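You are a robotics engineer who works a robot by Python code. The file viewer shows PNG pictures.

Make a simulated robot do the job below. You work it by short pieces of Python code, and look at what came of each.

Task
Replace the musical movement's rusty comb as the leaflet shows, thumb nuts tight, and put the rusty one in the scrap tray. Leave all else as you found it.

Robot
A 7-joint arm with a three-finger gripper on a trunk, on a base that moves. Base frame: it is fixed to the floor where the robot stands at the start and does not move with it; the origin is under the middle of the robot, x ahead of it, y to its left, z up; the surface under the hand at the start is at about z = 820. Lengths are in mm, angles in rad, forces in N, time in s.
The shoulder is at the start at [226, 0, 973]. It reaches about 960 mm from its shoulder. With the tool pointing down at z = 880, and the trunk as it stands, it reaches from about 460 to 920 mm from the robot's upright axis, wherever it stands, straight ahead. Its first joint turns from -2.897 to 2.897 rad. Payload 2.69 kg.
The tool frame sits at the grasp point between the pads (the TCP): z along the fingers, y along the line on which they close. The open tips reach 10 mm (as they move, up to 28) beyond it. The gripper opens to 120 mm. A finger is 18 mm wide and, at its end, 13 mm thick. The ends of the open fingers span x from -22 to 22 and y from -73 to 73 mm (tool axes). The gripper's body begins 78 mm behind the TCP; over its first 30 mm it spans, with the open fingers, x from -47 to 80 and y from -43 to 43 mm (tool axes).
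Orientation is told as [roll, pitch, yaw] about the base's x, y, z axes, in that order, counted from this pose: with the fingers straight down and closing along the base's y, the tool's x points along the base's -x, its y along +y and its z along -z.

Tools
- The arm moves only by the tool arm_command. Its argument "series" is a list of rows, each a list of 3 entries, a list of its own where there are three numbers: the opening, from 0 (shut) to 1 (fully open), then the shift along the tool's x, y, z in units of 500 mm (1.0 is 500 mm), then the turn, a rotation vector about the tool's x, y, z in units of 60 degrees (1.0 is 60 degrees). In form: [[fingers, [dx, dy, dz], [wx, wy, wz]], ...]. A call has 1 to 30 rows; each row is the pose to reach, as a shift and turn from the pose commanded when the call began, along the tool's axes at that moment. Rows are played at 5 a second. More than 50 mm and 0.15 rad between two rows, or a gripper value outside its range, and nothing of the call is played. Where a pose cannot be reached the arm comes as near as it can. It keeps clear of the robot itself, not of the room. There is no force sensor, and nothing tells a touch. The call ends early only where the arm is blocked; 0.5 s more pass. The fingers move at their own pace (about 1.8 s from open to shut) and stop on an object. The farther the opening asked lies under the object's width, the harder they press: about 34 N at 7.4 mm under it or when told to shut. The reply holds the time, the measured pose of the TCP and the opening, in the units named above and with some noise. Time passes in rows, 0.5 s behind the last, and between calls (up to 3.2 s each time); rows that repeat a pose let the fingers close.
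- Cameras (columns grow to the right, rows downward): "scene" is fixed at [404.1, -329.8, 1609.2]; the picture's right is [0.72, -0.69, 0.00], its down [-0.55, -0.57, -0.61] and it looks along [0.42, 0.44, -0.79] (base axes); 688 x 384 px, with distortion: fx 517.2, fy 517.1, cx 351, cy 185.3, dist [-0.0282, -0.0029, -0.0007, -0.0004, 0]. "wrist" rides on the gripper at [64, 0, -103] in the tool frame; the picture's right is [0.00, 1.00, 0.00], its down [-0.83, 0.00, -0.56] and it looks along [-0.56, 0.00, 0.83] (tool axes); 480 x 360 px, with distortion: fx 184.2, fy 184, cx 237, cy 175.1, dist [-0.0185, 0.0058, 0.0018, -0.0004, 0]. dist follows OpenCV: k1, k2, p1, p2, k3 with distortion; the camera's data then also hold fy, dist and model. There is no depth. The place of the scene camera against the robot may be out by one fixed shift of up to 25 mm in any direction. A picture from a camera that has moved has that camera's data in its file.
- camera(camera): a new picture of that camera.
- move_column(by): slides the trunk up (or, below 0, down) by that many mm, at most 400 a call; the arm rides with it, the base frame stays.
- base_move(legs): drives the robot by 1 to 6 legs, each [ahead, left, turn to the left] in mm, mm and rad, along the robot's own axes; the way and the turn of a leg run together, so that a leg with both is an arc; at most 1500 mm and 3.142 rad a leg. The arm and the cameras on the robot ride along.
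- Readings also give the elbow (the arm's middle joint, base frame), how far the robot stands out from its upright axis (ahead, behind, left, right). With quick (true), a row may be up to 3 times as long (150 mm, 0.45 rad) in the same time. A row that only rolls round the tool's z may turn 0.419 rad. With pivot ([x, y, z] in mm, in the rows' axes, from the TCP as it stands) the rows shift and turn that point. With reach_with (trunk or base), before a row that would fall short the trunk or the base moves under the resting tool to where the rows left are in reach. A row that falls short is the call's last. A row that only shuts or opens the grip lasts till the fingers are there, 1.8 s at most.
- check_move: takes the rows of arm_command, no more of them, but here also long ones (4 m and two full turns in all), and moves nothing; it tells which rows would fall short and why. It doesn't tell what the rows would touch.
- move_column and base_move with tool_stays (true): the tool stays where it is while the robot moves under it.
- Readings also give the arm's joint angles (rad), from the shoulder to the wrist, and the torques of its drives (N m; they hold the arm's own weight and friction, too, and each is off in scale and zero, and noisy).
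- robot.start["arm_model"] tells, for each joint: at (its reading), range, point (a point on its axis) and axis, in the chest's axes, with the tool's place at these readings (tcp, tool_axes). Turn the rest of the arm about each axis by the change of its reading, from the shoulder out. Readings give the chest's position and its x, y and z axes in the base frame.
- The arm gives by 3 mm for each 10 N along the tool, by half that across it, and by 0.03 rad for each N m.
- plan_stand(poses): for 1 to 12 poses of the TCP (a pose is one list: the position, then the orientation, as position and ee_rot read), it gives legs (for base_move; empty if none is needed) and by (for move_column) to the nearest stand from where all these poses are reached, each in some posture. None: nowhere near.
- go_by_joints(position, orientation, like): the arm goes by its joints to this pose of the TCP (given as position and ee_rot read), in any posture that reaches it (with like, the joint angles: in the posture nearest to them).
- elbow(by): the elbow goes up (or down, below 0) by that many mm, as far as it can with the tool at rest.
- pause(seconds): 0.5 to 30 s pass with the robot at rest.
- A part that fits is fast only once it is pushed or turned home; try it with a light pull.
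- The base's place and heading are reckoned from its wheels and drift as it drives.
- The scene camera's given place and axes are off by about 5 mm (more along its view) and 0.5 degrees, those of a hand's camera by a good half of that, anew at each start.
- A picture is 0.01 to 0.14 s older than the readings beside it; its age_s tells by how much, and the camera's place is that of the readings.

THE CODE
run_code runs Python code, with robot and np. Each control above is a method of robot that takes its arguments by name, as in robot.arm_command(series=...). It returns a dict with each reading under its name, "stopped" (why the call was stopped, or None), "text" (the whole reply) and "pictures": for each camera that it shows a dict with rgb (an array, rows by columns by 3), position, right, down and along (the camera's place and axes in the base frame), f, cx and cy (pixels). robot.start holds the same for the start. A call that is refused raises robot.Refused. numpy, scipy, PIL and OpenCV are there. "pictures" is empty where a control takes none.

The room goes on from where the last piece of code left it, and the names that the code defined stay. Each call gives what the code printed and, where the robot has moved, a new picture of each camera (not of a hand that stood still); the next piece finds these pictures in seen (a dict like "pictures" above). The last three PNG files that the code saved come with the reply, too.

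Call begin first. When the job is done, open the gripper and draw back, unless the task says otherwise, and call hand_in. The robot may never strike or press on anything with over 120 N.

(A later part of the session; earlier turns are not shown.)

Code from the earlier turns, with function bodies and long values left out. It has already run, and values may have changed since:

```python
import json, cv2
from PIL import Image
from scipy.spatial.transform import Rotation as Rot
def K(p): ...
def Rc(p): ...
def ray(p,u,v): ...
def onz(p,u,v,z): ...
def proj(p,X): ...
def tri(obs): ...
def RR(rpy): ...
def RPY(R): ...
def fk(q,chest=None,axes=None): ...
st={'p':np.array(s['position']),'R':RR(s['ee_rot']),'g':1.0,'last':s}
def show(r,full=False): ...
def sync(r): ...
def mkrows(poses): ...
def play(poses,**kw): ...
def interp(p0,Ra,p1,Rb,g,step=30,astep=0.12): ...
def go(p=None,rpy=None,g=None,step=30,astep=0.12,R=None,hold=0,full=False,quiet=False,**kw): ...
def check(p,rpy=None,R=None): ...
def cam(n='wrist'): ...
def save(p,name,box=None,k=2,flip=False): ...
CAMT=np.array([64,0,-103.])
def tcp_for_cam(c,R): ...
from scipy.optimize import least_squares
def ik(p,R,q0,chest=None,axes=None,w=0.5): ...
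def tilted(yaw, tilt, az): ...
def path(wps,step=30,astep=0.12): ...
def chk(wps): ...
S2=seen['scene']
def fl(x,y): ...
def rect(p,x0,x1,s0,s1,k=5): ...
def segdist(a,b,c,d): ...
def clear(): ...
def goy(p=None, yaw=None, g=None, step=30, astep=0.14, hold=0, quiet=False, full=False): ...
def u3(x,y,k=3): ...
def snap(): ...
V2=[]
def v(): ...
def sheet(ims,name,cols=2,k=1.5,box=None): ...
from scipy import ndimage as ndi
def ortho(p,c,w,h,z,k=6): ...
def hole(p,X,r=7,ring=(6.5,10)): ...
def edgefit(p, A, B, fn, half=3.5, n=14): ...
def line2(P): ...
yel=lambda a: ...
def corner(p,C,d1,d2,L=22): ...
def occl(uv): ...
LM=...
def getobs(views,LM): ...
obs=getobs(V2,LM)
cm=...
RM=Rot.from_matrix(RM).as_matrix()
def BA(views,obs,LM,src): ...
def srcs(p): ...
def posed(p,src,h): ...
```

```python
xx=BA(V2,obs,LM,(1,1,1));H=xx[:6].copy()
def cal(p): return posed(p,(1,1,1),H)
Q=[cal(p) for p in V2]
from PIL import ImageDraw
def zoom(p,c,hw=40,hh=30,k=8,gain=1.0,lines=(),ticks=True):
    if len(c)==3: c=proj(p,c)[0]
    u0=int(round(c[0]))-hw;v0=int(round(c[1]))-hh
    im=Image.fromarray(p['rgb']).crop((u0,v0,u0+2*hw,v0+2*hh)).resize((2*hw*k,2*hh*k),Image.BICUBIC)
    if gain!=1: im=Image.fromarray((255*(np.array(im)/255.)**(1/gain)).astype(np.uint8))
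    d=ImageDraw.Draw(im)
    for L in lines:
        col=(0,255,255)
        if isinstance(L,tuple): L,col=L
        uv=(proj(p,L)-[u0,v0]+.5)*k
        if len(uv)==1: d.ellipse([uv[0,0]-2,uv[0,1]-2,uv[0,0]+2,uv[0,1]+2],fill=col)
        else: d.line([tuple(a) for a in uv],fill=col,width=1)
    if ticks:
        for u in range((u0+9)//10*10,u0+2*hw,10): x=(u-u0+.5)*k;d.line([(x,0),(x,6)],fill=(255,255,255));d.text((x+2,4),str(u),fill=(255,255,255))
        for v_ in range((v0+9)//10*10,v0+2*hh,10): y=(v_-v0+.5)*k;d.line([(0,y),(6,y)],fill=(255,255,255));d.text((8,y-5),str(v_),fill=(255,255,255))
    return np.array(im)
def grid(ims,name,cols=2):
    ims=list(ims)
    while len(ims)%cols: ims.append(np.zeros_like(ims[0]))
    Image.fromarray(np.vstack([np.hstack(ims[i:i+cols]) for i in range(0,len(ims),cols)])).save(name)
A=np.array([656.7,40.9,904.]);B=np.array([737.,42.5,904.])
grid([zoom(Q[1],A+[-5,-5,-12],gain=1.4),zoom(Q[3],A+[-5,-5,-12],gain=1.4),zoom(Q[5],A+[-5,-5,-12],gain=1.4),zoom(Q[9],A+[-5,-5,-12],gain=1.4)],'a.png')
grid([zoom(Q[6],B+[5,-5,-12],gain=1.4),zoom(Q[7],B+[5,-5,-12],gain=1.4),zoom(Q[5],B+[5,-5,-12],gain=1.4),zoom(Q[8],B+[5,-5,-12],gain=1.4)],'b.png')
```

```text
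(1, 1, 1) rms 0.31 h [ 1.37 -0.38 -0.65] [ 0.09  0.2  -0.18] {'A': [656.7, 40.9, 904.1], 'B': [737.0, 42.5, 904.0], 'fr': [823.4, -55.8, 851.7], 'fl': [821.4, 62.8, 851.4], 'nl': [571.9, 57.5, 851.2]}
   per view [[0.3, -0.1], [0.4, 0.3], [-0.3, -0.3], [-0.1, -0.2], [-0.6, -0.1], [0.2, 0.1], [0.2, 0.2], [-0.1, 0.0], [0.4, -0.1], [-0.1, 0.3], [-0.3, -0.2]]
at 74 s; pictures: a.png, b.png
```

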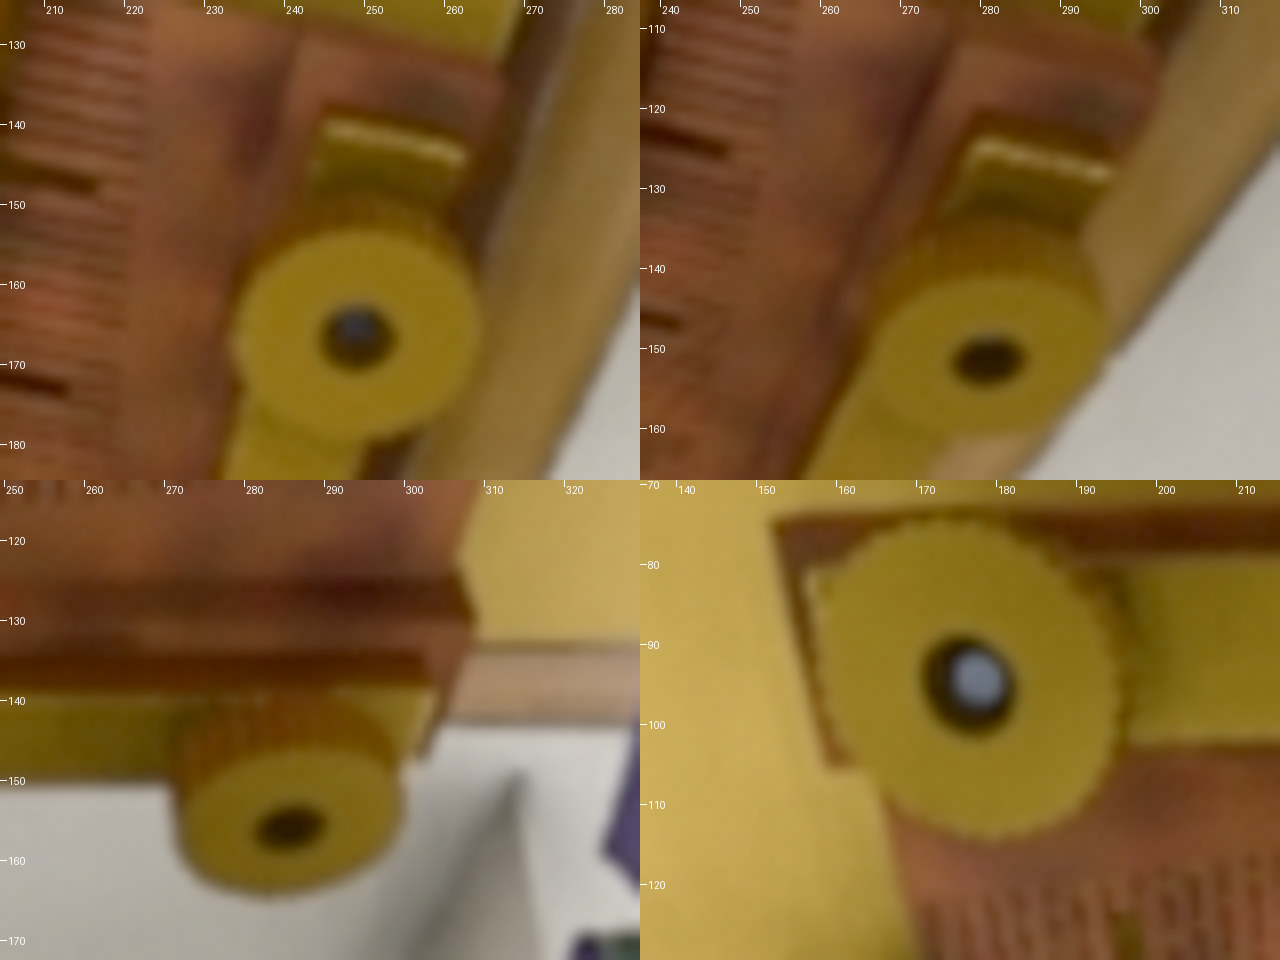

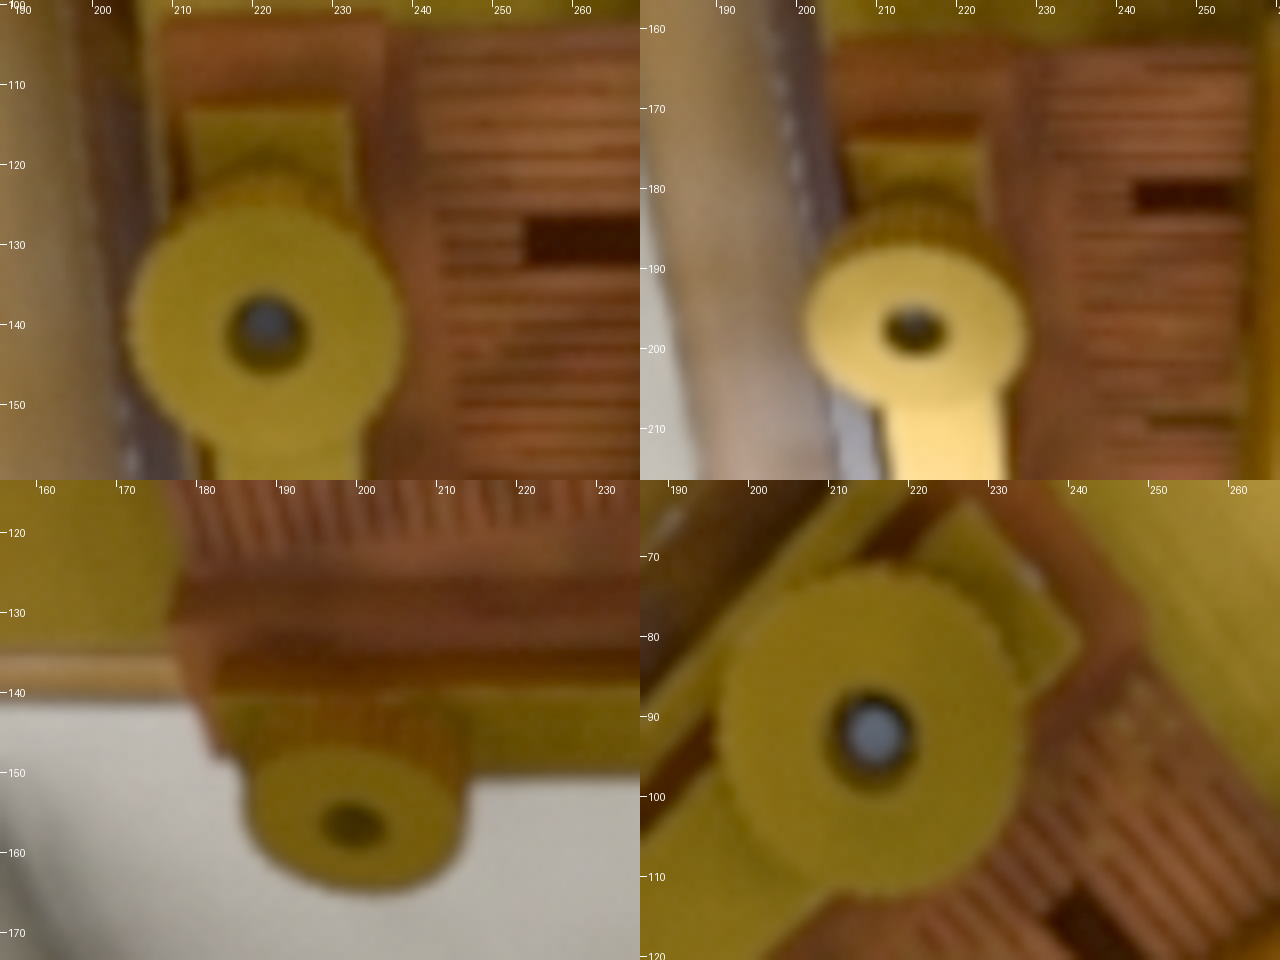

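```python
F={'bar ni':[(1,245,140),(3,279,124.5),(5,304,138.3)],'bar no':[(1,262.5,143.8),(3,296.5,128),(9,156.3,81)],
'comb ni':[(1,242,128),(3,277,111),(5,309,130.3),(9,159,105.8)],'comb no':[(1,267.5,134),(3,302.5,116),(5,302.5,147.5),(9,152,74.5)],
'bar fi':[(6,232,113.3),(7,223.5,174.3),(5,182.5,140),(8,241.5,81)],'bar fo':[(6,211.7,113.5),(7,206.3,174.5),(8,227,63)],
'comb fi':[(6,236,101),(5,176.5,132),(8,250,80)],'studA':[(1,249,165),(9,177.7,94.3)],'studB':[(6,221.8,140),(8,215.7,92.2)]}
for n,o in F.items():
    X,e=tri([(Q[i],x,y) for i,x,y in o]);print(n,X,[a.tolist() for a in e])
def ony(p,u,v,y):
    o,d=ray(p,u,v); return o+d*(y-o[1])/d[1]
print('step top',ony(Q[5],280,130.8,29.5),'step bottom',ony(Q[5],280,124.5,29.5))
print('bar top',ony(Q[5],260,139,33.5),'bar bottom',ony(Q[5],260,134.3,33.5))
print('nut dia',onz(Q[6],204.5,140,904)-onz(Q[6],239,140,904),'hole',onz(Q[6],216.7,141,904)-onz(Q[6],227.2,141,904),'stud',onz(Q[9],174.5,94.3,899)-onz(Q[9],181,94.3,899))
print('nut side',ony(Q[5],286,146.3,28),ony(Q[5],285,139,28))
grid([ortho(Q[4],(697,20),150,100,884,6)[0],ortho(Q[9],(697,20),150,100,884,6)[0]],'a.png',1)
```

```text
bar ni [639.28  32.02 889.43] [[-0.2, 0.2], [0.0, -0.4], [-0.1, 0.3]]
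bar no [638.58  48.57 889.18] [[0.1, -0.1], [0.2, 0.0], [0.3, 0.4]]
comb ni [632.85  28.3  880.57] [[0.5, 1.0], [0.6, 0.0], [0.8, -1.0], [0.1, 0.4]]
comb no [632.15  52.46 879.48] [[0.2, 0.3], [0.5, 0.8], [0.5, -0.9], [-0.1, -0.0]]
bar fi [754.82  35.01 888.58] [[0.2, 0.3], [-0.6, 0.1], [-0.3, -0.3], [0.2, 0.2]]
bar fo [754.62  51.43 888.6 ] [[0.1, 0.3], [0.2, -0.0], [-0.0, -0.6]]
comb fi [761.29  31.52 880.95] [[0.6, 2.1], [-0.3, -0.4], [0.7, -2.1]]
studA [656.69  40.92 900.5 ] [[0.4, -0.1], [0.3, 0.5]]
studB [736.69  43.11 900.04] [[0.3, 0.2], [-0.1, -0.4]]
step top [661.27  29.5  881.61] step bottom [660.    29.5  872.19]
bar top [680.51  33.5  888.85] bar bottom [680.04  33.5  882.21]
nut dia [-0.07 27.05  0.  ] hole [-0.02  8.26  0.  ] stud [-4.8  0.   0. ]
nut side [659.29  28.   903.92] [658.76  28.   894.61]
at 74 s; pictures: a.png
```

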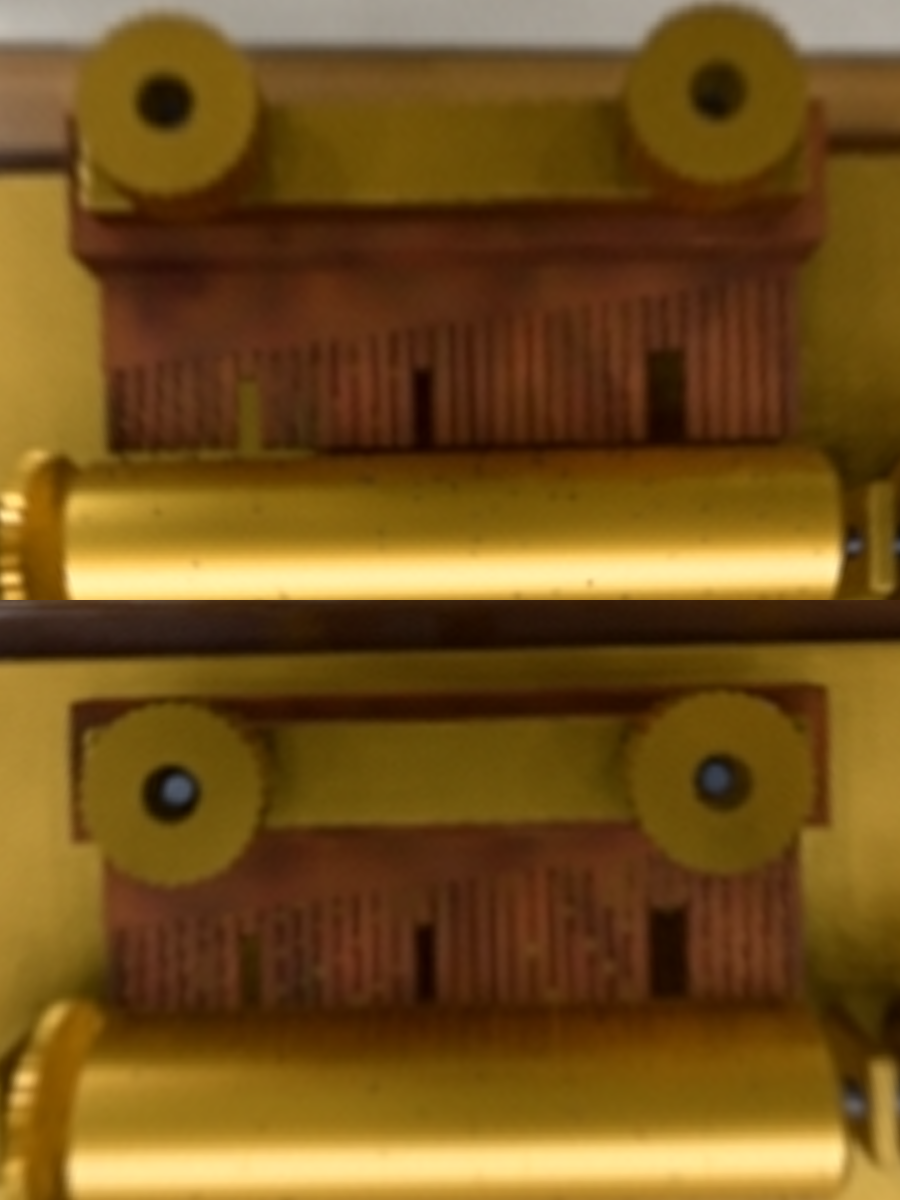

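```python
def onx(p,u,v,x):
    o,d=ray(p,u,v); return o+d*(x-o[0])/d[0]
print('nut side',onx(Q[3],281.5,140.7,643.2),onx(Q[3],281.5,133.5,643.2), onx(Q[7],215,187,750.5),onx(Q[7],215,181.5,750.5))
goy([680,-40,960]);goy([680,-150,900],full=True)
def grip(gap,n=3):
    g=gap/120
    r=play([(st['p'],st['R'],g)]*n);show(r);return r
FG={}
for gp in (120,60,40,27,16,0):
    grip(gp);FG[gp]=snap()
grid([zoom(FG[g],(240,170),110,90,3) for g in (60,40,27,16)],'a.png')
grid([zoom(FG[g],(240,170),110,90,3) for g in (120,0)],'b.png')
```

```text
nut side [643.2   35.13 905.65] [643.2   35.72 896.18] [750.5   41.59 903.81] [750.5   42.51 894.89]
t 74.8 pos [679.4, -38.0, 961.3] rot [-0.002, -0.003, 3.141] gap 119.9 stopped None
t 76.3 pos [678.6, -151.1, 902.2] rot [-0.004, 0.0, 3.142] gap 119.9 stopped None
 q [-1.281, 1.833, 1.501, 1.843, 1.304, 1.569, -0.576] tau [-1.65, 14.21, -10.56, -2.39, -0.12, -0.15, 0.03] elbow [360.9, 16.2, 1127.8] trunk [-610.0, 3.0] base [-1.9, -304.4, -0.012]
t 76.9 pos [678.6, -150.7, 902.5] rot [0.0, 0.001, 3.143] gap 119.9 stopped None
t 79.0 pos [678.6, -150.7, 902.5] rot [0.0, 0.001, 3.143] gap 59.9 stopped None
t 80.7 pos [678.6, -150.6, 902.5] rot [0.0, 0.001, 3.143] gap 40.2 stopped None
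t 82.4 pos [678.6, -150.7, 902.5] rot [0.0, 0.001, 3.143] gap 27.3 stopped None
t 84.0 pos [678.6, -150.7, 902.5] rot [0.0, 0.001, 3.143] gap 15.9 stopped None
t 85.4 pos [678.6, -150.6, 902.5] rot [0.0, 0.001, 3.143] gap 0.1 stopped None
at 86 s; pictures: scene, wrist, a.png, b.png
```

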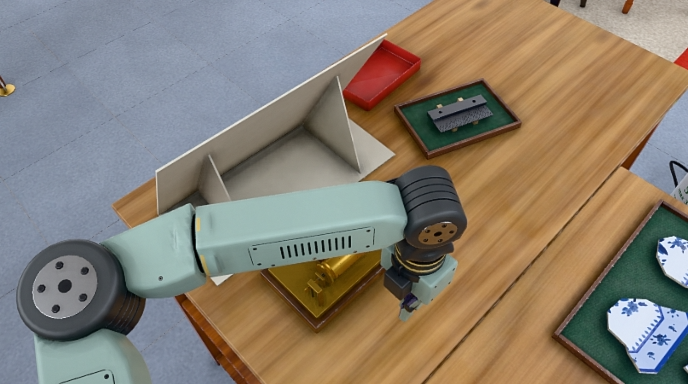

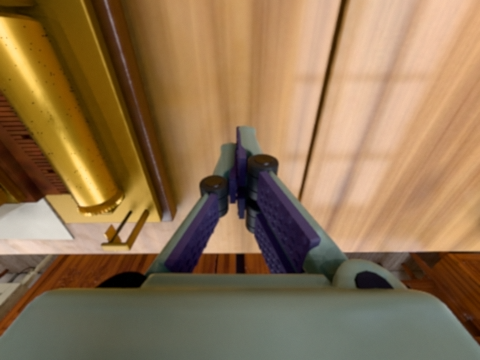

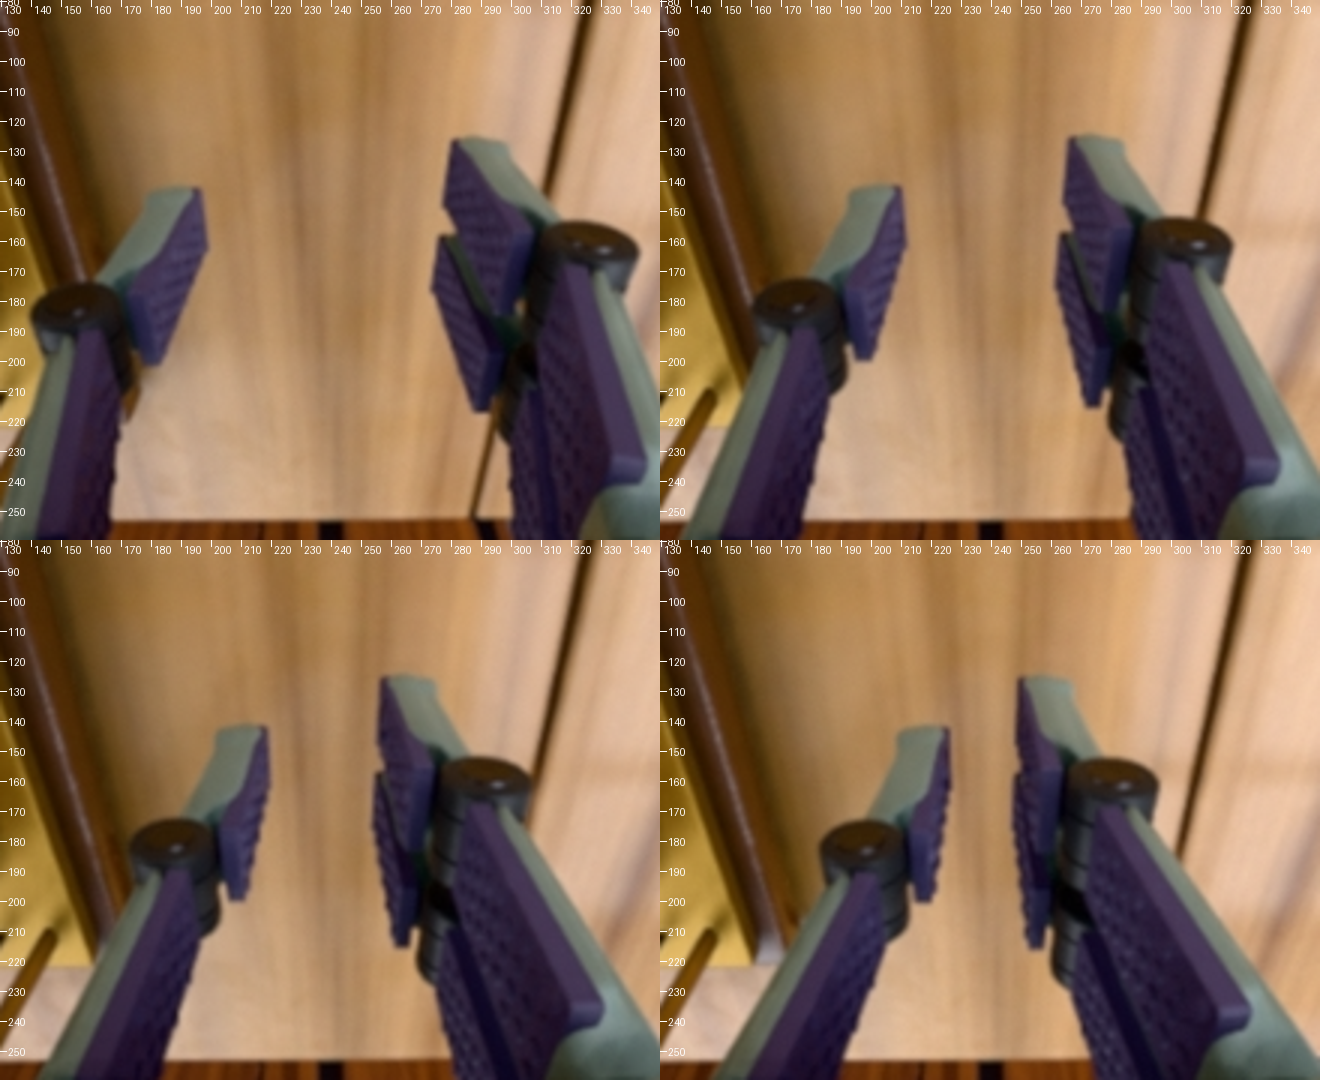

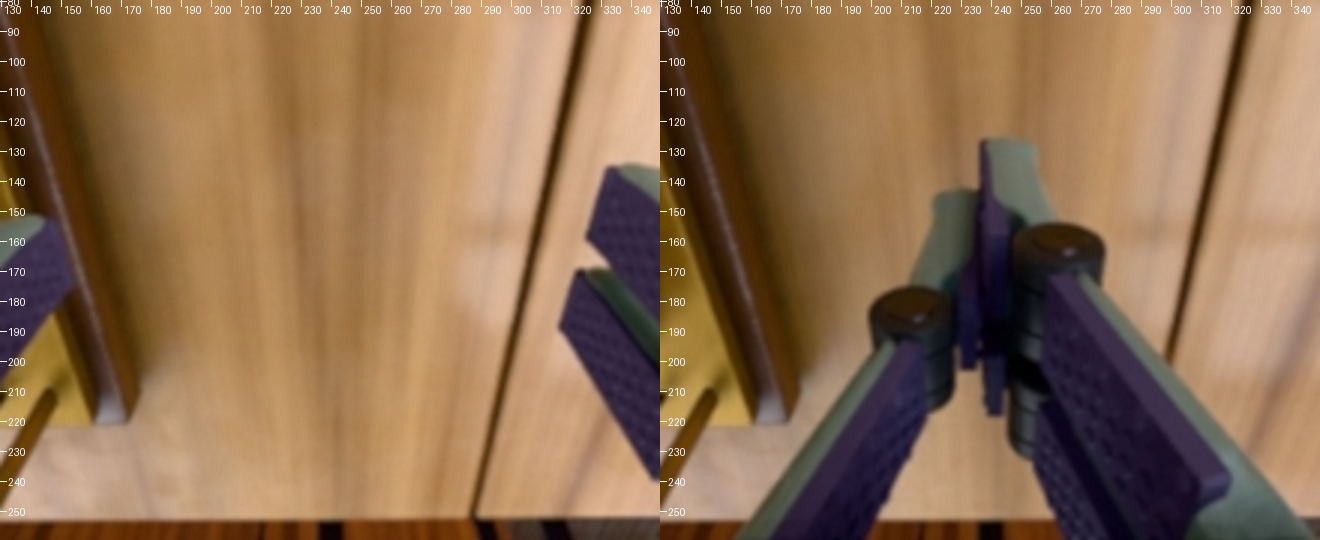

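```python
def toolcam(p):
    q=dict(p);C=Rot.from_rotvec(H[3:6]).as_matrix()@RM;q['position']=CAMT+H[:3];q['right'],q['down'],q['along']=C.T;return q
TC=toolcam(FG[60])
for gp,pts in {120:[(147.5,153,-1),(154.5,174,-1),(332,135.3,1),(325,159,1),(322,170,1),(316,189,1)],60:[(196.5,142,-1),(199,162,-1),(280.5,126,1),(277,147,1),(276,158,1),(273.5,175,1)]}.items():
    print(gp,[ony(TC,u,v_,sg*gp/2).round(1).tolist() for u,v_,sg in pts])
for gp,(a,b) in {120:(153,135.3),60:(142,126),40:(141.3,125),27:(141.5,125),16:(142,125.3),0:(143,126)}.items():
    print(gp,onx(TC,237,a,9).round(1),onx(TC,237,b,22).round(1))
grip(27)
for z in (870,860,856,854,852,850,848,846,845,844):
    r=goy([680,-150,z],hold=1,quiet=True);print(z,r['position'],r['joint torques'],cam()['position'])
    if r['position'][2]-z>4.5 or r['stopped']: break
goy([680,-150,880])
```

```text
120 [[9.7, -60.0, 6.1], [-7.8, -60.0, 7.3], [22.1, 60.0, 7.3], [5.1, 60.0, 7.2], [-3.6, 60.0, 6.8], [-20.9, 60.0, 7.1]]
60 [[10.9, -30.0, 21.6], [-5.9, -30.0, 21.5], [22.9, 30.0, 22.4], [5.8, 30.0, 24.5], [-2.9, 30.0, 22.9], [-19.2, 30.0, 23.6]]
120 [ 9.  -0.4  7.8] [22.  -0.4  6.7]
60 [ 9.  -0.4 26.1] [22.  -0.4 24.4]
40 [ 9.  -0.4 27.4] [22.  -0.4 26.6]
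27 [ 9.  -0.4 27.1] [22.  -0.4 26.6]
16 [ 9.  -0.4 26.1] [22.  -0.4 25.9]
0 [ 9.  -0.4 24.3] [22.  -0.4 24.4]
t 87.1 pos [678.6, -150.7, 902.5] rot [0.0, 0.001, 3.143] gap 26.8 stopped None
870 [678.2, -149.8, 871.4] [-1.67, 15.03, -10.55, -1.96, 0.01, -0.06, -0.02] [ 743.1 -148.7  973.6]
860 [678.9, -149.4, 860.0] [-1.8, 14.63, -10.3, -1.85, -0.04, -0.09, -0.02] [ 744.  -149.   963.5]
856 [679.3, -149.3, 856.7] [-0.99, 14.78, -10.21, -2.26, -0.01, -0.08, -0.02] [ 745.1 -150.5  960.6]
854 [680.5, -150.2, 855.5] [-1.05, 14.66, -10.18, -1.77, -0.02, -0.11, 0.0] [ 744.1 -148.6  958.3]
852 [681.0, -149.5, 854.3] [-0.78, 14.55, -10.12, -2.08, -0.05, -0.06, 0.07] [ 745.9 -148.7  956. ]
850 [681.4, -150.0, 850.3] [-1.01, 14.61, -10.08, -2.12, 0.01, -0.03, 0.0] [ 746.8 -149.2  953. ]
848 [680.3, -149.4, 848.1] [-1.69, 14.64, -10.47, -1.81, -0.1, -0.04, 0.05] [ 745.1 -149.6  950.8]
846 [680.0, -149.1, 848.1] [-1.82, 14.11, -9.09, -1.44, -0.06, 0.26, -0.01] [ 744.6 -149.1  950.8]
845 [680.0, -149.0, 848.0] [-1.3, 13.44, -7.71, -2.32, 0.33, -0.06, 0.08] [ 744.7 -149.1  950.8]
844 [679.9, -149.0, 848.0] [-2.27, 12.72, -6.56, -2.2, 0.45, 0.3, 0.04] [ 745.  -149.1  951.1]
t 93.1 pos [680.8, -151.2, 880.8] rot [0.0, -0.001, -3.142] gap 27.0 stopped None
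at 93 s; pictures: scene, wrist
```

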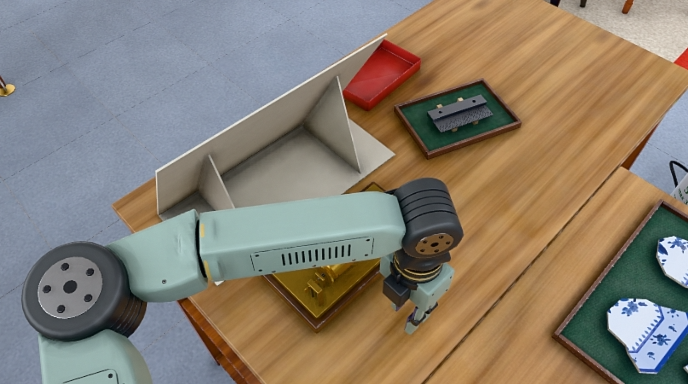

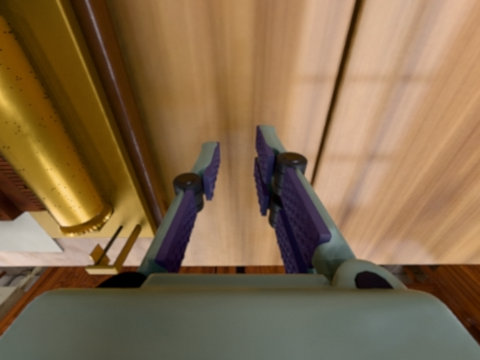

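```python
goy([720,-100,940]);goy([740,-60,945],2.3,hold=2)
S3=cam('scene')
# scene offset from known landmarks (S2 was taken before)
Sx=S2
so=[(A,(311,229.3)),(B,(347.6,199.3)),(np.array([823.4,-55.8,851.5]),(422.5,221.5)),(np.array([821.4,62.8,851.5]),(374,184.5)),(np.array([571.9,57.5,851.3]),(268.5,269.3)),(np.array([574,-61,851.3]),(317,317.5))]
def shifted(p,d):
    q=dict(p);q['position']=np.array(p['position'])+d[:3];C=Rot.from_rotvec(d[3:]).as_matrix()@Rc(p);q['right'],q['down'],q['along']=C.T;return q
o=least_squares(lambda d:np.r_[np.concatenate([proj(shifted(Sx,d),X)[0]-uv for X,uv in so]),d[:3]/15*.5,d[3:]/.009*.5],np.zeros(6));SD=o.x;print(SD,o.fun)
Sc=shifted(S3,SD)
t,R=st['p'],st['R']
L=[]
for x in (-100,-80,-60,0,60,80,100,120): L.append((np.array([t+R@[x,0,-60],t+R@[x,0,-240]]),(255,0,0) if abs(x) in(0,100) else (0,255,255)))
for z in (-60,-100,-140,-180,-220): L.append((np.array([t+R@[-100,0,z],t+R@[120,0,z]]),(255,255,0)))
Image.fromarray(zoom(Sc,t+[0,0,130],90,80,6,1.3,L)).save('a.png')
```

```text
t 94.3 pos [719.5, -100.4, 939.9] rot [0.0, -0.002, 3.142] gap 27.0 stopped None
t 96.2 pos [741.3, -61.3, 944.3] rot [0.001, 0.003, 2.296] gap 27.0 stopped None
[-5.88 -7.25  0.3   0.01  0.01  0.  ] [ 0.76 -1.12 -0.33  0.31 -0.1   0.62 -0.43 -0.45  0.08  0.19 -0.05  0.43 -0.2  -0.24  0.01  0.35  0.65  0.06]
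at 96 s; pictures: scene, wrist, a.png
```

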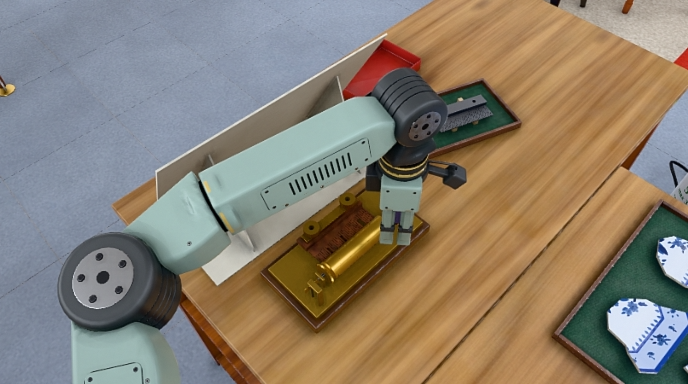

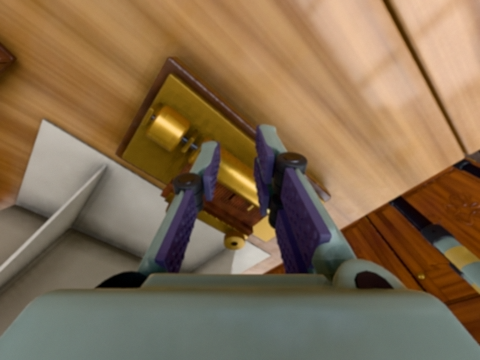

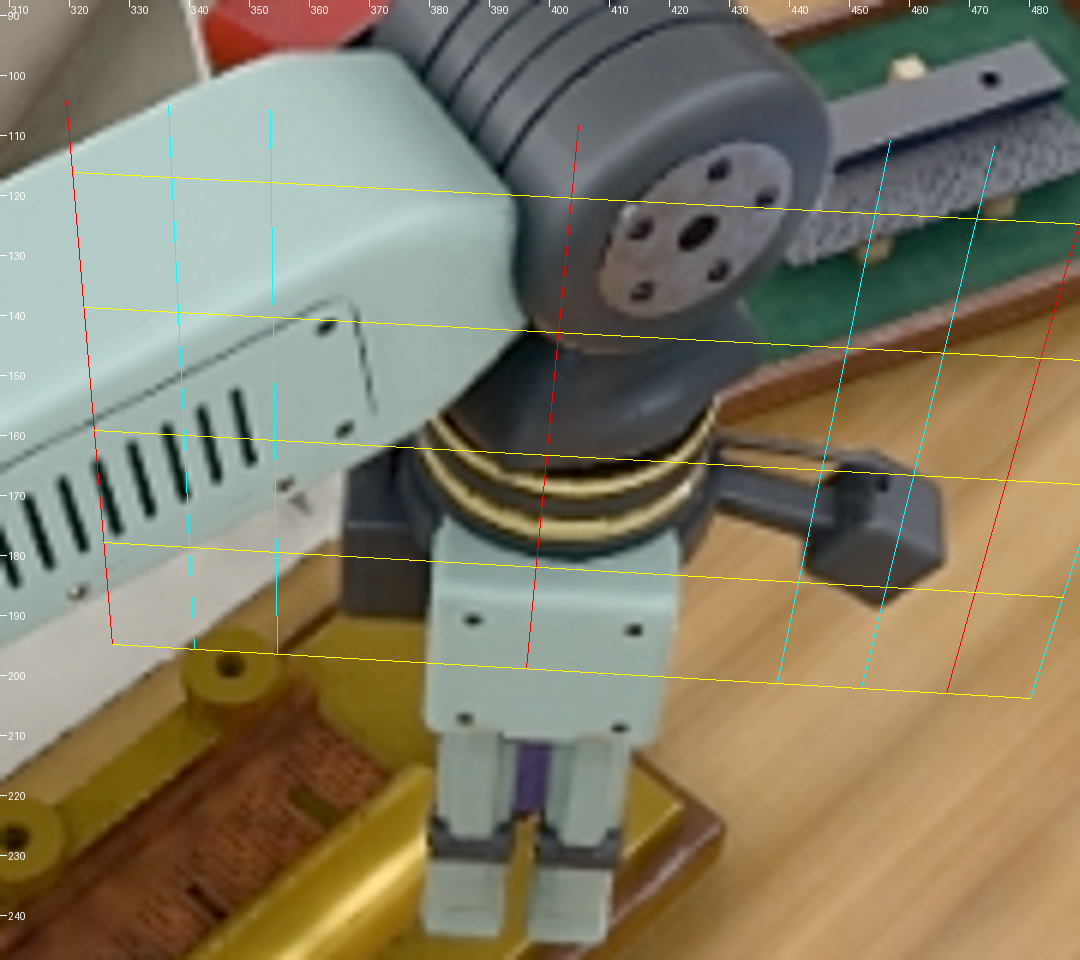

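```python
def jac(L):
    q=np.array(L['joint angles']);ch=np.array(L['chest position']);ax=L['chest axes']
    P,R=fk(q,ch,ax);J=np.zeros((6,7))
    for i in range(7):
        d=np.zeros(7);d[i]=1e-4;P2,R2=fk(q+d,ch,ax)
        J[:3,i]=(P2[-1]-P[-1])/1e-4/1000;J[3:,i]=Rot.from_matrix(R2@R.T).as_rotvec()/1e-4
    return J
def force(r,r0):
    # force of the world on the tool (N), rough, from torque change
    J=jac(r);dt=np.array(r['joint torques'])-np.array(r0['joint torques'])
    W=1/np.array([.45,.4,.3,.35,.12,.12,.04])
    return -np.linalg.lstsq(J[:3].T*W[:,None],dt*W,rcond=None)[0]
def probe(xy,zs,fmax=4,verbose=True):
    r0=None
    for z in zs:
        r=goy([xy[0],xy[1],z],hold=0,quiet=True)
        if r0 is None: r0=r
        F=force(r,r0)
        if verbose: print(round(z,1),r['position'],'F',F.round(1),r['finger_gap'])
        if F[2]>fmax or r['stopped']: break
    return z,F
goy([700,0,950],np.pi,g=12/120);goy([A[0],A[1],942],full=True);clear()
probe(A,[936,934,933,932,931,930,929,928,927,926,925,924])
goy([A[0],A[1],945])
```

```text
t 98.1 pos [699.2, -0.0, 949.6] rot [-0.001, 0.006, -3.136] gap 11.9 stopped None
t 99.2 pos [658.5, 42.3, 941.9] rot [0.002, 0.005, -3.139] gap 11.9 stopped None
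 q [-1.463, 1.836, 1.478, 1.504, 1.311, 1.672, -0.077] tau [-1.09, 17.67, -9.69, -2.38, -0.04, 0.07, 0.02] elbow [296.3, 32.1, 1129.6] trunk [-610.0, 3.0] base [-1.9, -304.4, -0.012]
  clearance to stand edge: forearm 119 upper 231 wrist 96 elbow [ 298.75   33.56 1131.69]
936 [658.0, 40.3, 938.2] F [-0. -0. -0.] 11.9
934 [657.1, 41.7, 933.7] F [-0.2 -0.1 -0.7] 11.9
933 [656.5, 41.1, 932.5] F [-0.1 -0.   0. ] 11.9
932 [656.7, 42.0, 932.8] F [ 0.2  0.1 -0.3] 11.9
931 [657.9, 42.0, 932.2] F [ 0.2 -0.1  1.3] 11.9
930 [657.9, 41.9, 932.2] F [-0.2  0.   5. ] 11.9
t 102.8 pos [657.2, 38.9, 946.3] rot [0.0, 0.005, -3.139] gap 11.9 stopped None
at 103 s; pictures: scene, wrist
```

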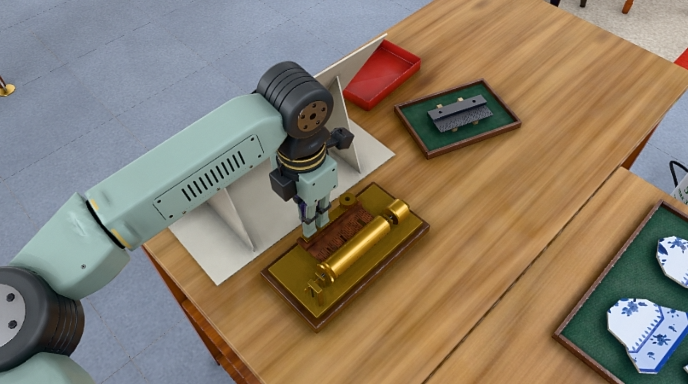

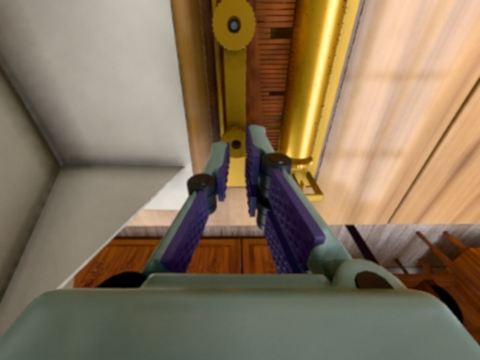

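```python
import datetime;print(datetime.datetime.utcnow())
TIP=28.7
def circ(c,r,n=40): 
    a=np.linspace(0,2*np.pi,n);return np.array(c)+r*np.c_[np.cos(a),np.sin(a),0*a]
def nut_in_tool(p,zt,guess=(0,0)):
    # hole centre in tool coords, given its tool z
    q=toolcam(p);h=hole(q,[guess[0],guess[1],zt]);return h[2],h[1]
goy([A[0],A[1],945],0.35,g=44/120,full=True)
goy([A[0],A[1],921.5],step=8,hold=1,full=True);clear()
p=snap();q=cal(p);print('true pose est',q['T'][0]);print('nut in tool',nut_in_tool(p,921.5-904),'world',hole(q,A)[2])
Image.fromarray(zoom(toolcam(p),(237,160),60,45,8,1.3,[circ([0,0,17.5],13.5),circ([0,0,17.5],4)])).save('a.png')
```

```text
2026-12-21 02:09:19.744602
t 107.2 pos [658.1, 40.3, 945.2] rot [0.0, 0.001, 0.346] gap 43.8 stopped None
 q [-1.447, 1.737, 1.368, 1.504, 1.415, 1.78, 2.7] tau [-1.3, 17.4, -10.29, -1.01, -0.1, -0.05, 0.04] elbow [304.9, 40.3, 1097.8] trunk [-610.0, 3.0] base [-1.9, -304.4, -0.012]
t 108.3 pos [657.2, 40.8, 922.7] rot [0.0, 0.001, 0.347] gap 43.8 stopped None
 q [-1.456, 1.707, 1.395, 1.529, 1.44, 1.751, 2.691] tau [-1.46, 17.03, -10.14, -0.97, 0.0, -0.02, 0.05] elbow [301.3, 45.3, 1090.3] trunk [-610.0, 3.0] base [-1.9, -304.4, -0.012]
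  clearance to stand edge: forearm 102 upper 222 wrist 97 elbow [ 301.42   42.3  1089.56]
Traceback (most recent call last):
  File "code29", line 11, in <module>
    p=snap();q=cal(p);print('true pose est',q['T'][0]);print('nut in tool',nut_in_tool(p,921.5-904),'world',hole(q,A)[2])
               ~~~^^^
  File "code23", line 3, in cal
    def cal(p): return posed(p,(1,1,1),H)
                       ~~~~~^^^^^^^^^^^^^
  File "code22", line 6, in posed
    S=srcs(p);w={'cam':(1,0,0),'tcp':(0,1,0),'cmd':(0,0,1)}.get(src,src);w=np.array(w,float)/sum(w)
  File "code22", line 4, in srcs
    return [(t,R),(p['tp'],p['tR']),p['cmd']]
                                    ~^^^^^^^
KeyError: 'cmd'
at 109 s; pictures: scene, wrist
```

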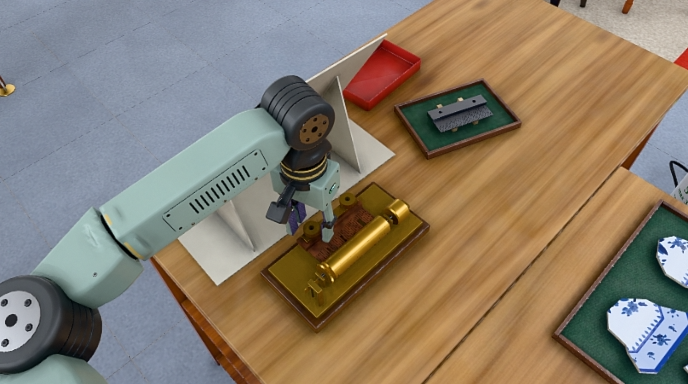

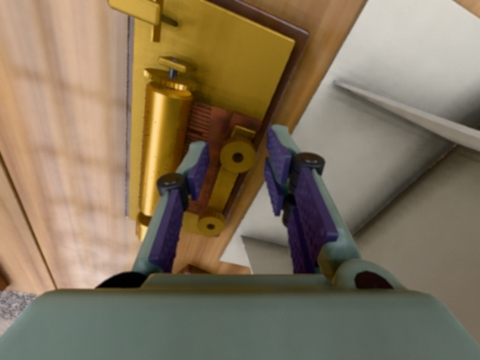

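```python
def snap():
    r=robot.pause(seconds=0.5);st['last']=r
    p=cam();p['tp']=np.array(r['position']);p['tR']=RR(r['ee_rot']);p['gap']=r['finger_gap'];p['cmd']=(st['p'].copy(),st['R'].copy());return p
p=snap();q=cal(p);print('true pose est',q['T'][0]);print('nut in tool',nut_in_tool(p,921.5-904),'world',hole(q,A)[2])
Image.fromarray(zoom(toolcam(p),(237,160),60,45,8,1.3,[circ([0,0,17.5],13.5),circ([0,0,17.5],4)])).save('a.png')
```

```text
true pose est [656.91  40.68 922.18]
nut in tool (array([ 0.68, -0.09]), np.float64(8.563548745734938)) world [656.65  40.47]
at 109 s; pictures: scene, wrist, a.png
```

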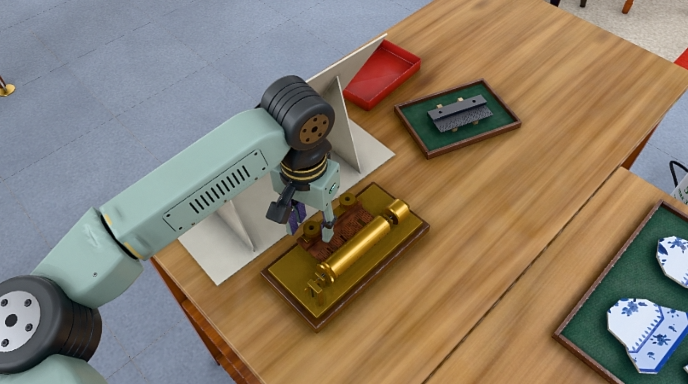

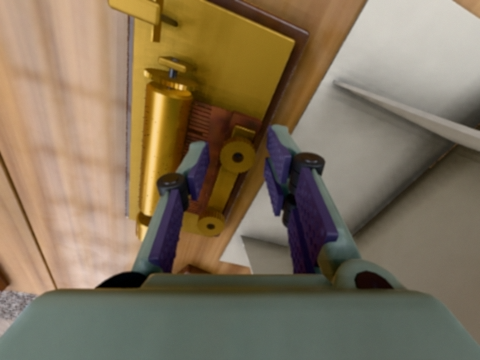

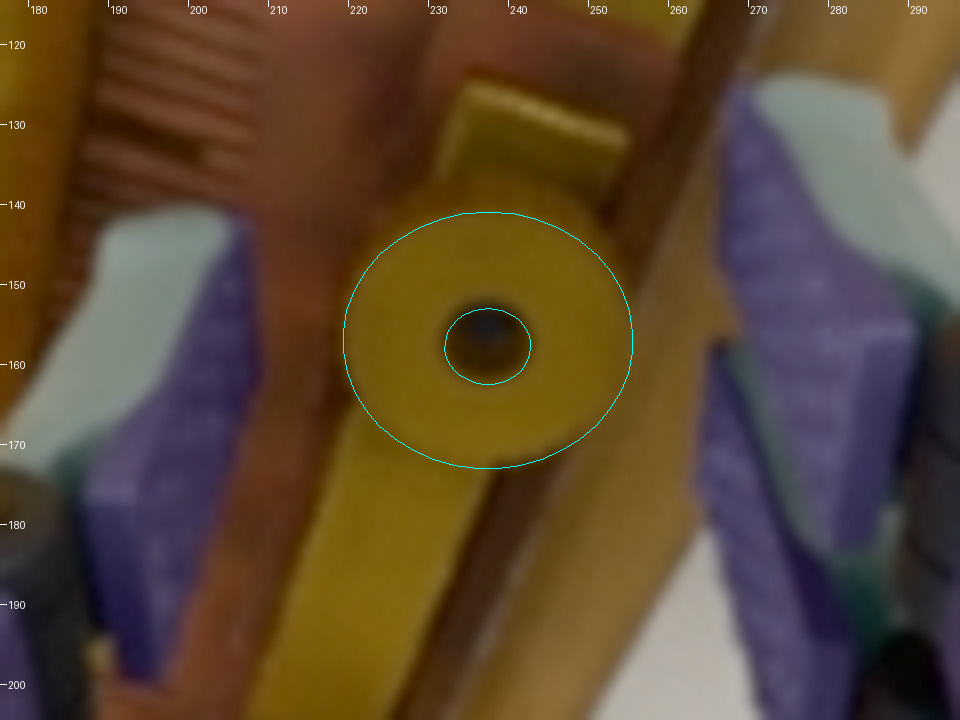

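```python
r0=st['last']
r=grip(17,n=3);r1=robot.pause(seconds=0.5);print(r1['finger_gap'],force(r1,r0).round(1),r1['joint torques'])
for y in (0.45,0.55,0.7,0.9,1.2,1.6):
    r=goy(None,y,astep=0.08,quiet=True);print(round(y,2),r['position'],r['ee_rot'],r['finger_gap'],'F',force(r,r0).round(1),'t7',r['joint torques'][6],r['stopped'])
    if abs(r['joint torques'][6])>0.9: break
```

```text
t 110.7 pos [657.4, 40.6, 922.7] rot [0.0, 0.001, 0.346] gap 25.4 stopped None
25.4 [ 0.5 -0.1 -0.3] [-1.45, 17.32, -10.26, -1.49, -0.06, 0.08, 0.0]
0.45 [657.4, 40.6, 922.7] [0.0, 0.0, 0.445] 25.4 F [0.8 0.4 2.2] t7 -0.02 None
0.55 [657.4, 40.7, 922.7] [-0.001, 0.0, 0.547] 25.4 F [1.2 0.  2.9] t7 -0.09 None
0.7 [657.5, 40.8, 922.7] [0.0, 0.0, 0.696] 25.4 F [ 1.  -0.1  2.2] t7 -0.03 None
0.9 [657.5, 40.9, 922.7] [0.0, 0.0, 0.899] 25.4 F [ 0.3  0.1 -0.1] t7 -0.08 None
1.2 [657.4, 41.2, 922.8] [0.0, -0.002, 1.202] 25.4 F [0.2 0.5 2.4] t7 0.01 None
1.6 [657.3, 41.8, 923.0] [0.0, 0.0, 1.597] 25.4 F [ 0.1 -0.  -0.2] t7 -0.05 None
at 117 s; pictures: scene, wrist
```

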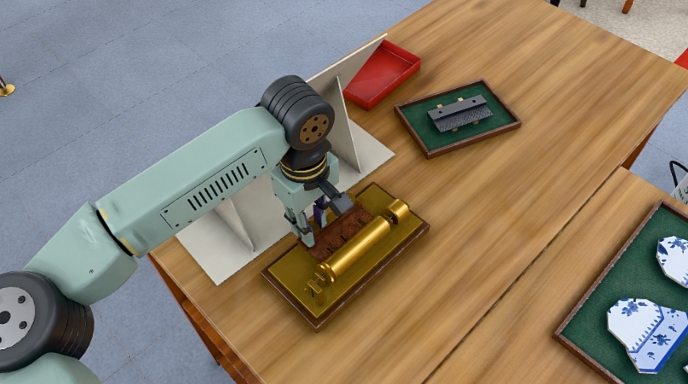

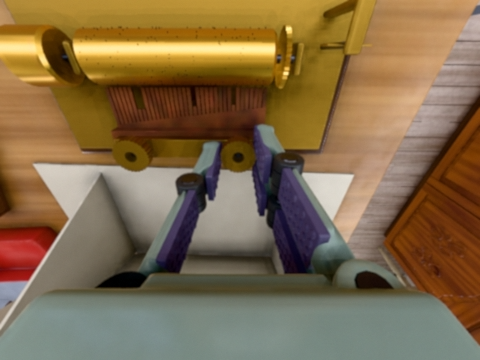

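```python
def stroke(y1,r0,dy=0.6,dzdy=0.0,target=0.0,verbose=True):
    n=int(np.ceil(abs(y1-st['yaw'])/dy));ys=np.linspace(st['yaw'],y1,n+1)[1:];corr=0
    for y in ys:
        p=st['p']+[0,0,dzdy*(y-st['yaw'])+corr]
        r=goy(p,y,astep=0.14,quiet=True);F=force(r,r0)
        corr=np.clip((F[2]-target)/3.3*0.6,-1,1)
        if verbose: print(round(y,2),'z',round(p[2],2),r['position'],r['ee_rot'],r['finger_gap'],'F',F.round(1),'t7',r['joint torques'][6],'elb',r['elbow'][2])
        if r['stopped'] or np.abs(F).max()>20: print('halt');break
    return r
stroke(5.8,r0);clear()
```

```text
2.2 z 921.5 [656.9, 42.0, 923.1] [0.001, 0.0, 2.2] 25.4 F [-2.   1.2 -0.4] t7 -0.05 elb 1113.4
2.8 z 921.43 [656.7, 41.3, 923.0] [-0.002, -0.001, 2.799] 25.4 F [-2.7  1.5  1.7] t7 -0.03 elb 1126.0
3.4 z 921.75 [656.3, 41.0, 923.1] [-0.004, -0.002, -2.884] 25.4 F [-0.8  0.2  2.3] t7 -0.07 elb 1135.1
4.0 z 922.17 [656.2, 40.4, 924.0] [-0.003, -0.002, -2.286] 25.4 F [-2.3 -2.4  1.1] t7 -0.03 elb 1151.1
4.6 z 922.37 [656.4, 40.0, 924.1] [-0.004, -0.001, -1.677] 25.4 F [-4.7 -1.4  1.4] t7 0.0 elb 1151.1
5.2 z 922.62 [655.6, 41.3, 923.9] [-0.004, 0.0, -1.083] 25.4 F [-5.2 -4.   0.9] t7 -0.01 elb 1149.6
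5.8 z 922.78 [656.0, 41.3, 923.9] [-0.003, 0.001, -0.482] 25.4 F [-2.1 -3.3  0.9] t7 -0.03 elb 1167.8
  clearance to stand edge: forearm 117 upper 248 wrist 96 elbow [ 295.77   21.43 1167.56]
at 126 s; pictures: scene, wrist
```

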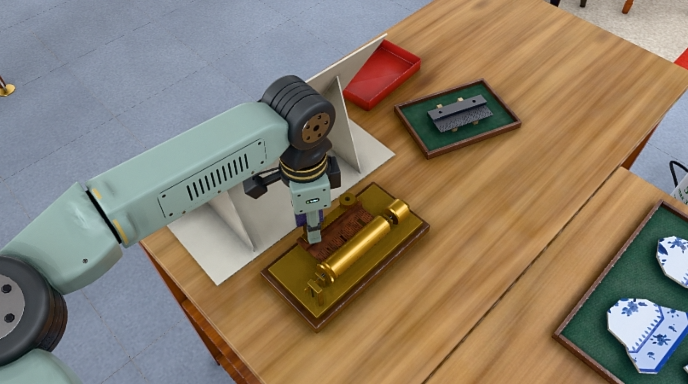

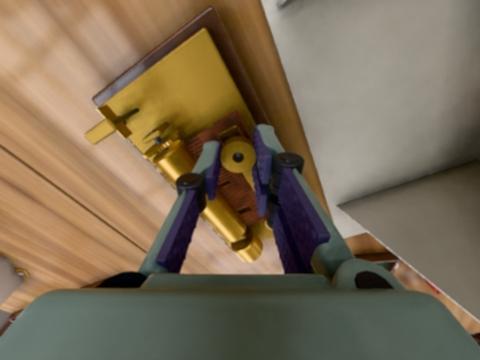

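```python
def pull(d=2.0):
    ra=robot.pause(seconds=0.5);p0=st['p'].copy()
    goy(p0+[0,0,d],quiet=True);rb=robot.pause(seconds=0.5)
    F=force(rb,ra);dz=rb['position'][2]-ra['position'][2]
    print('pull: F',F.round(1),'dz',round(dz,1));return F[2],dz,p0
def regrip(y,gap=17):
    play([(st['p'],st['R'],42/120)]*2)
    goy(None,y,astep=0.35,quiet=True);r0=robot.pause(seconds=0.5)
    play([(st['p'],st['R'],gap/120)]*3);r=robot.pause(seconds=0.5);print('grip',r['finger_gap'],r['position'],force(r,r0).round(1));return r0
Fz,dz,p0=pull()
if Fz<-3:
    goy(p0,quiet=True);r0=regrip(0.35);stroke(5.8,r0,dy=0.95,dzdy=1.5/6.28);Fz,dz,p0=pull()
```

```text
pull: F [ 3.4  0.4 -6.2] dz 0.1
grip 25.2 [656.5, 41.4, 922.5] [0.3 0.2 0.2]
1.26 z 923.0 [656.6, 41.9, 922.6] [-0.001, -0.001, 1.257] 25.2 F [-1.  -0.4  0.2] t7 -0.01 elb 1096.4
2.17 z 923.25 [656.0, 42.7, 923.0] [-0.001, 0.002, 2.167] 25.2 F [-0.9 -0.1  0.1] t7 -0.01 elb 1109.3
3.08 z 923.49 [655.6, 42.5, 923.1] [-0.003, -0.002, 3.08] 25.2 F [-5.5 -1.1 -1.9] t7 -0.04 elb 1132.1
3.98 z 923.35 [656.3, 41.4, 923.3] [-0.003, -0.004, -2.297] 25.2 F [-3.5  0.8  0.7] t7 0.03 elb 1148.4
4.89 z 923.69 [656.6, 40.9, 923.5] [-0.001, -0.001, -1.392] 25.2 F [-4.  -2.6  1.2] t7 0.03 elb 1161.2
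5.8 z 924.14 [656.6, 39.9, 925.1] [-0.002, 0.002, -0.482] 25.2 F [-0.6 -3.9 -1.6] t7 -0.01 elb 1166.7
pull: F [ 2.4  0.9 -4.1] dz 0.0
at 147 s; pictures: scene, wrist
```

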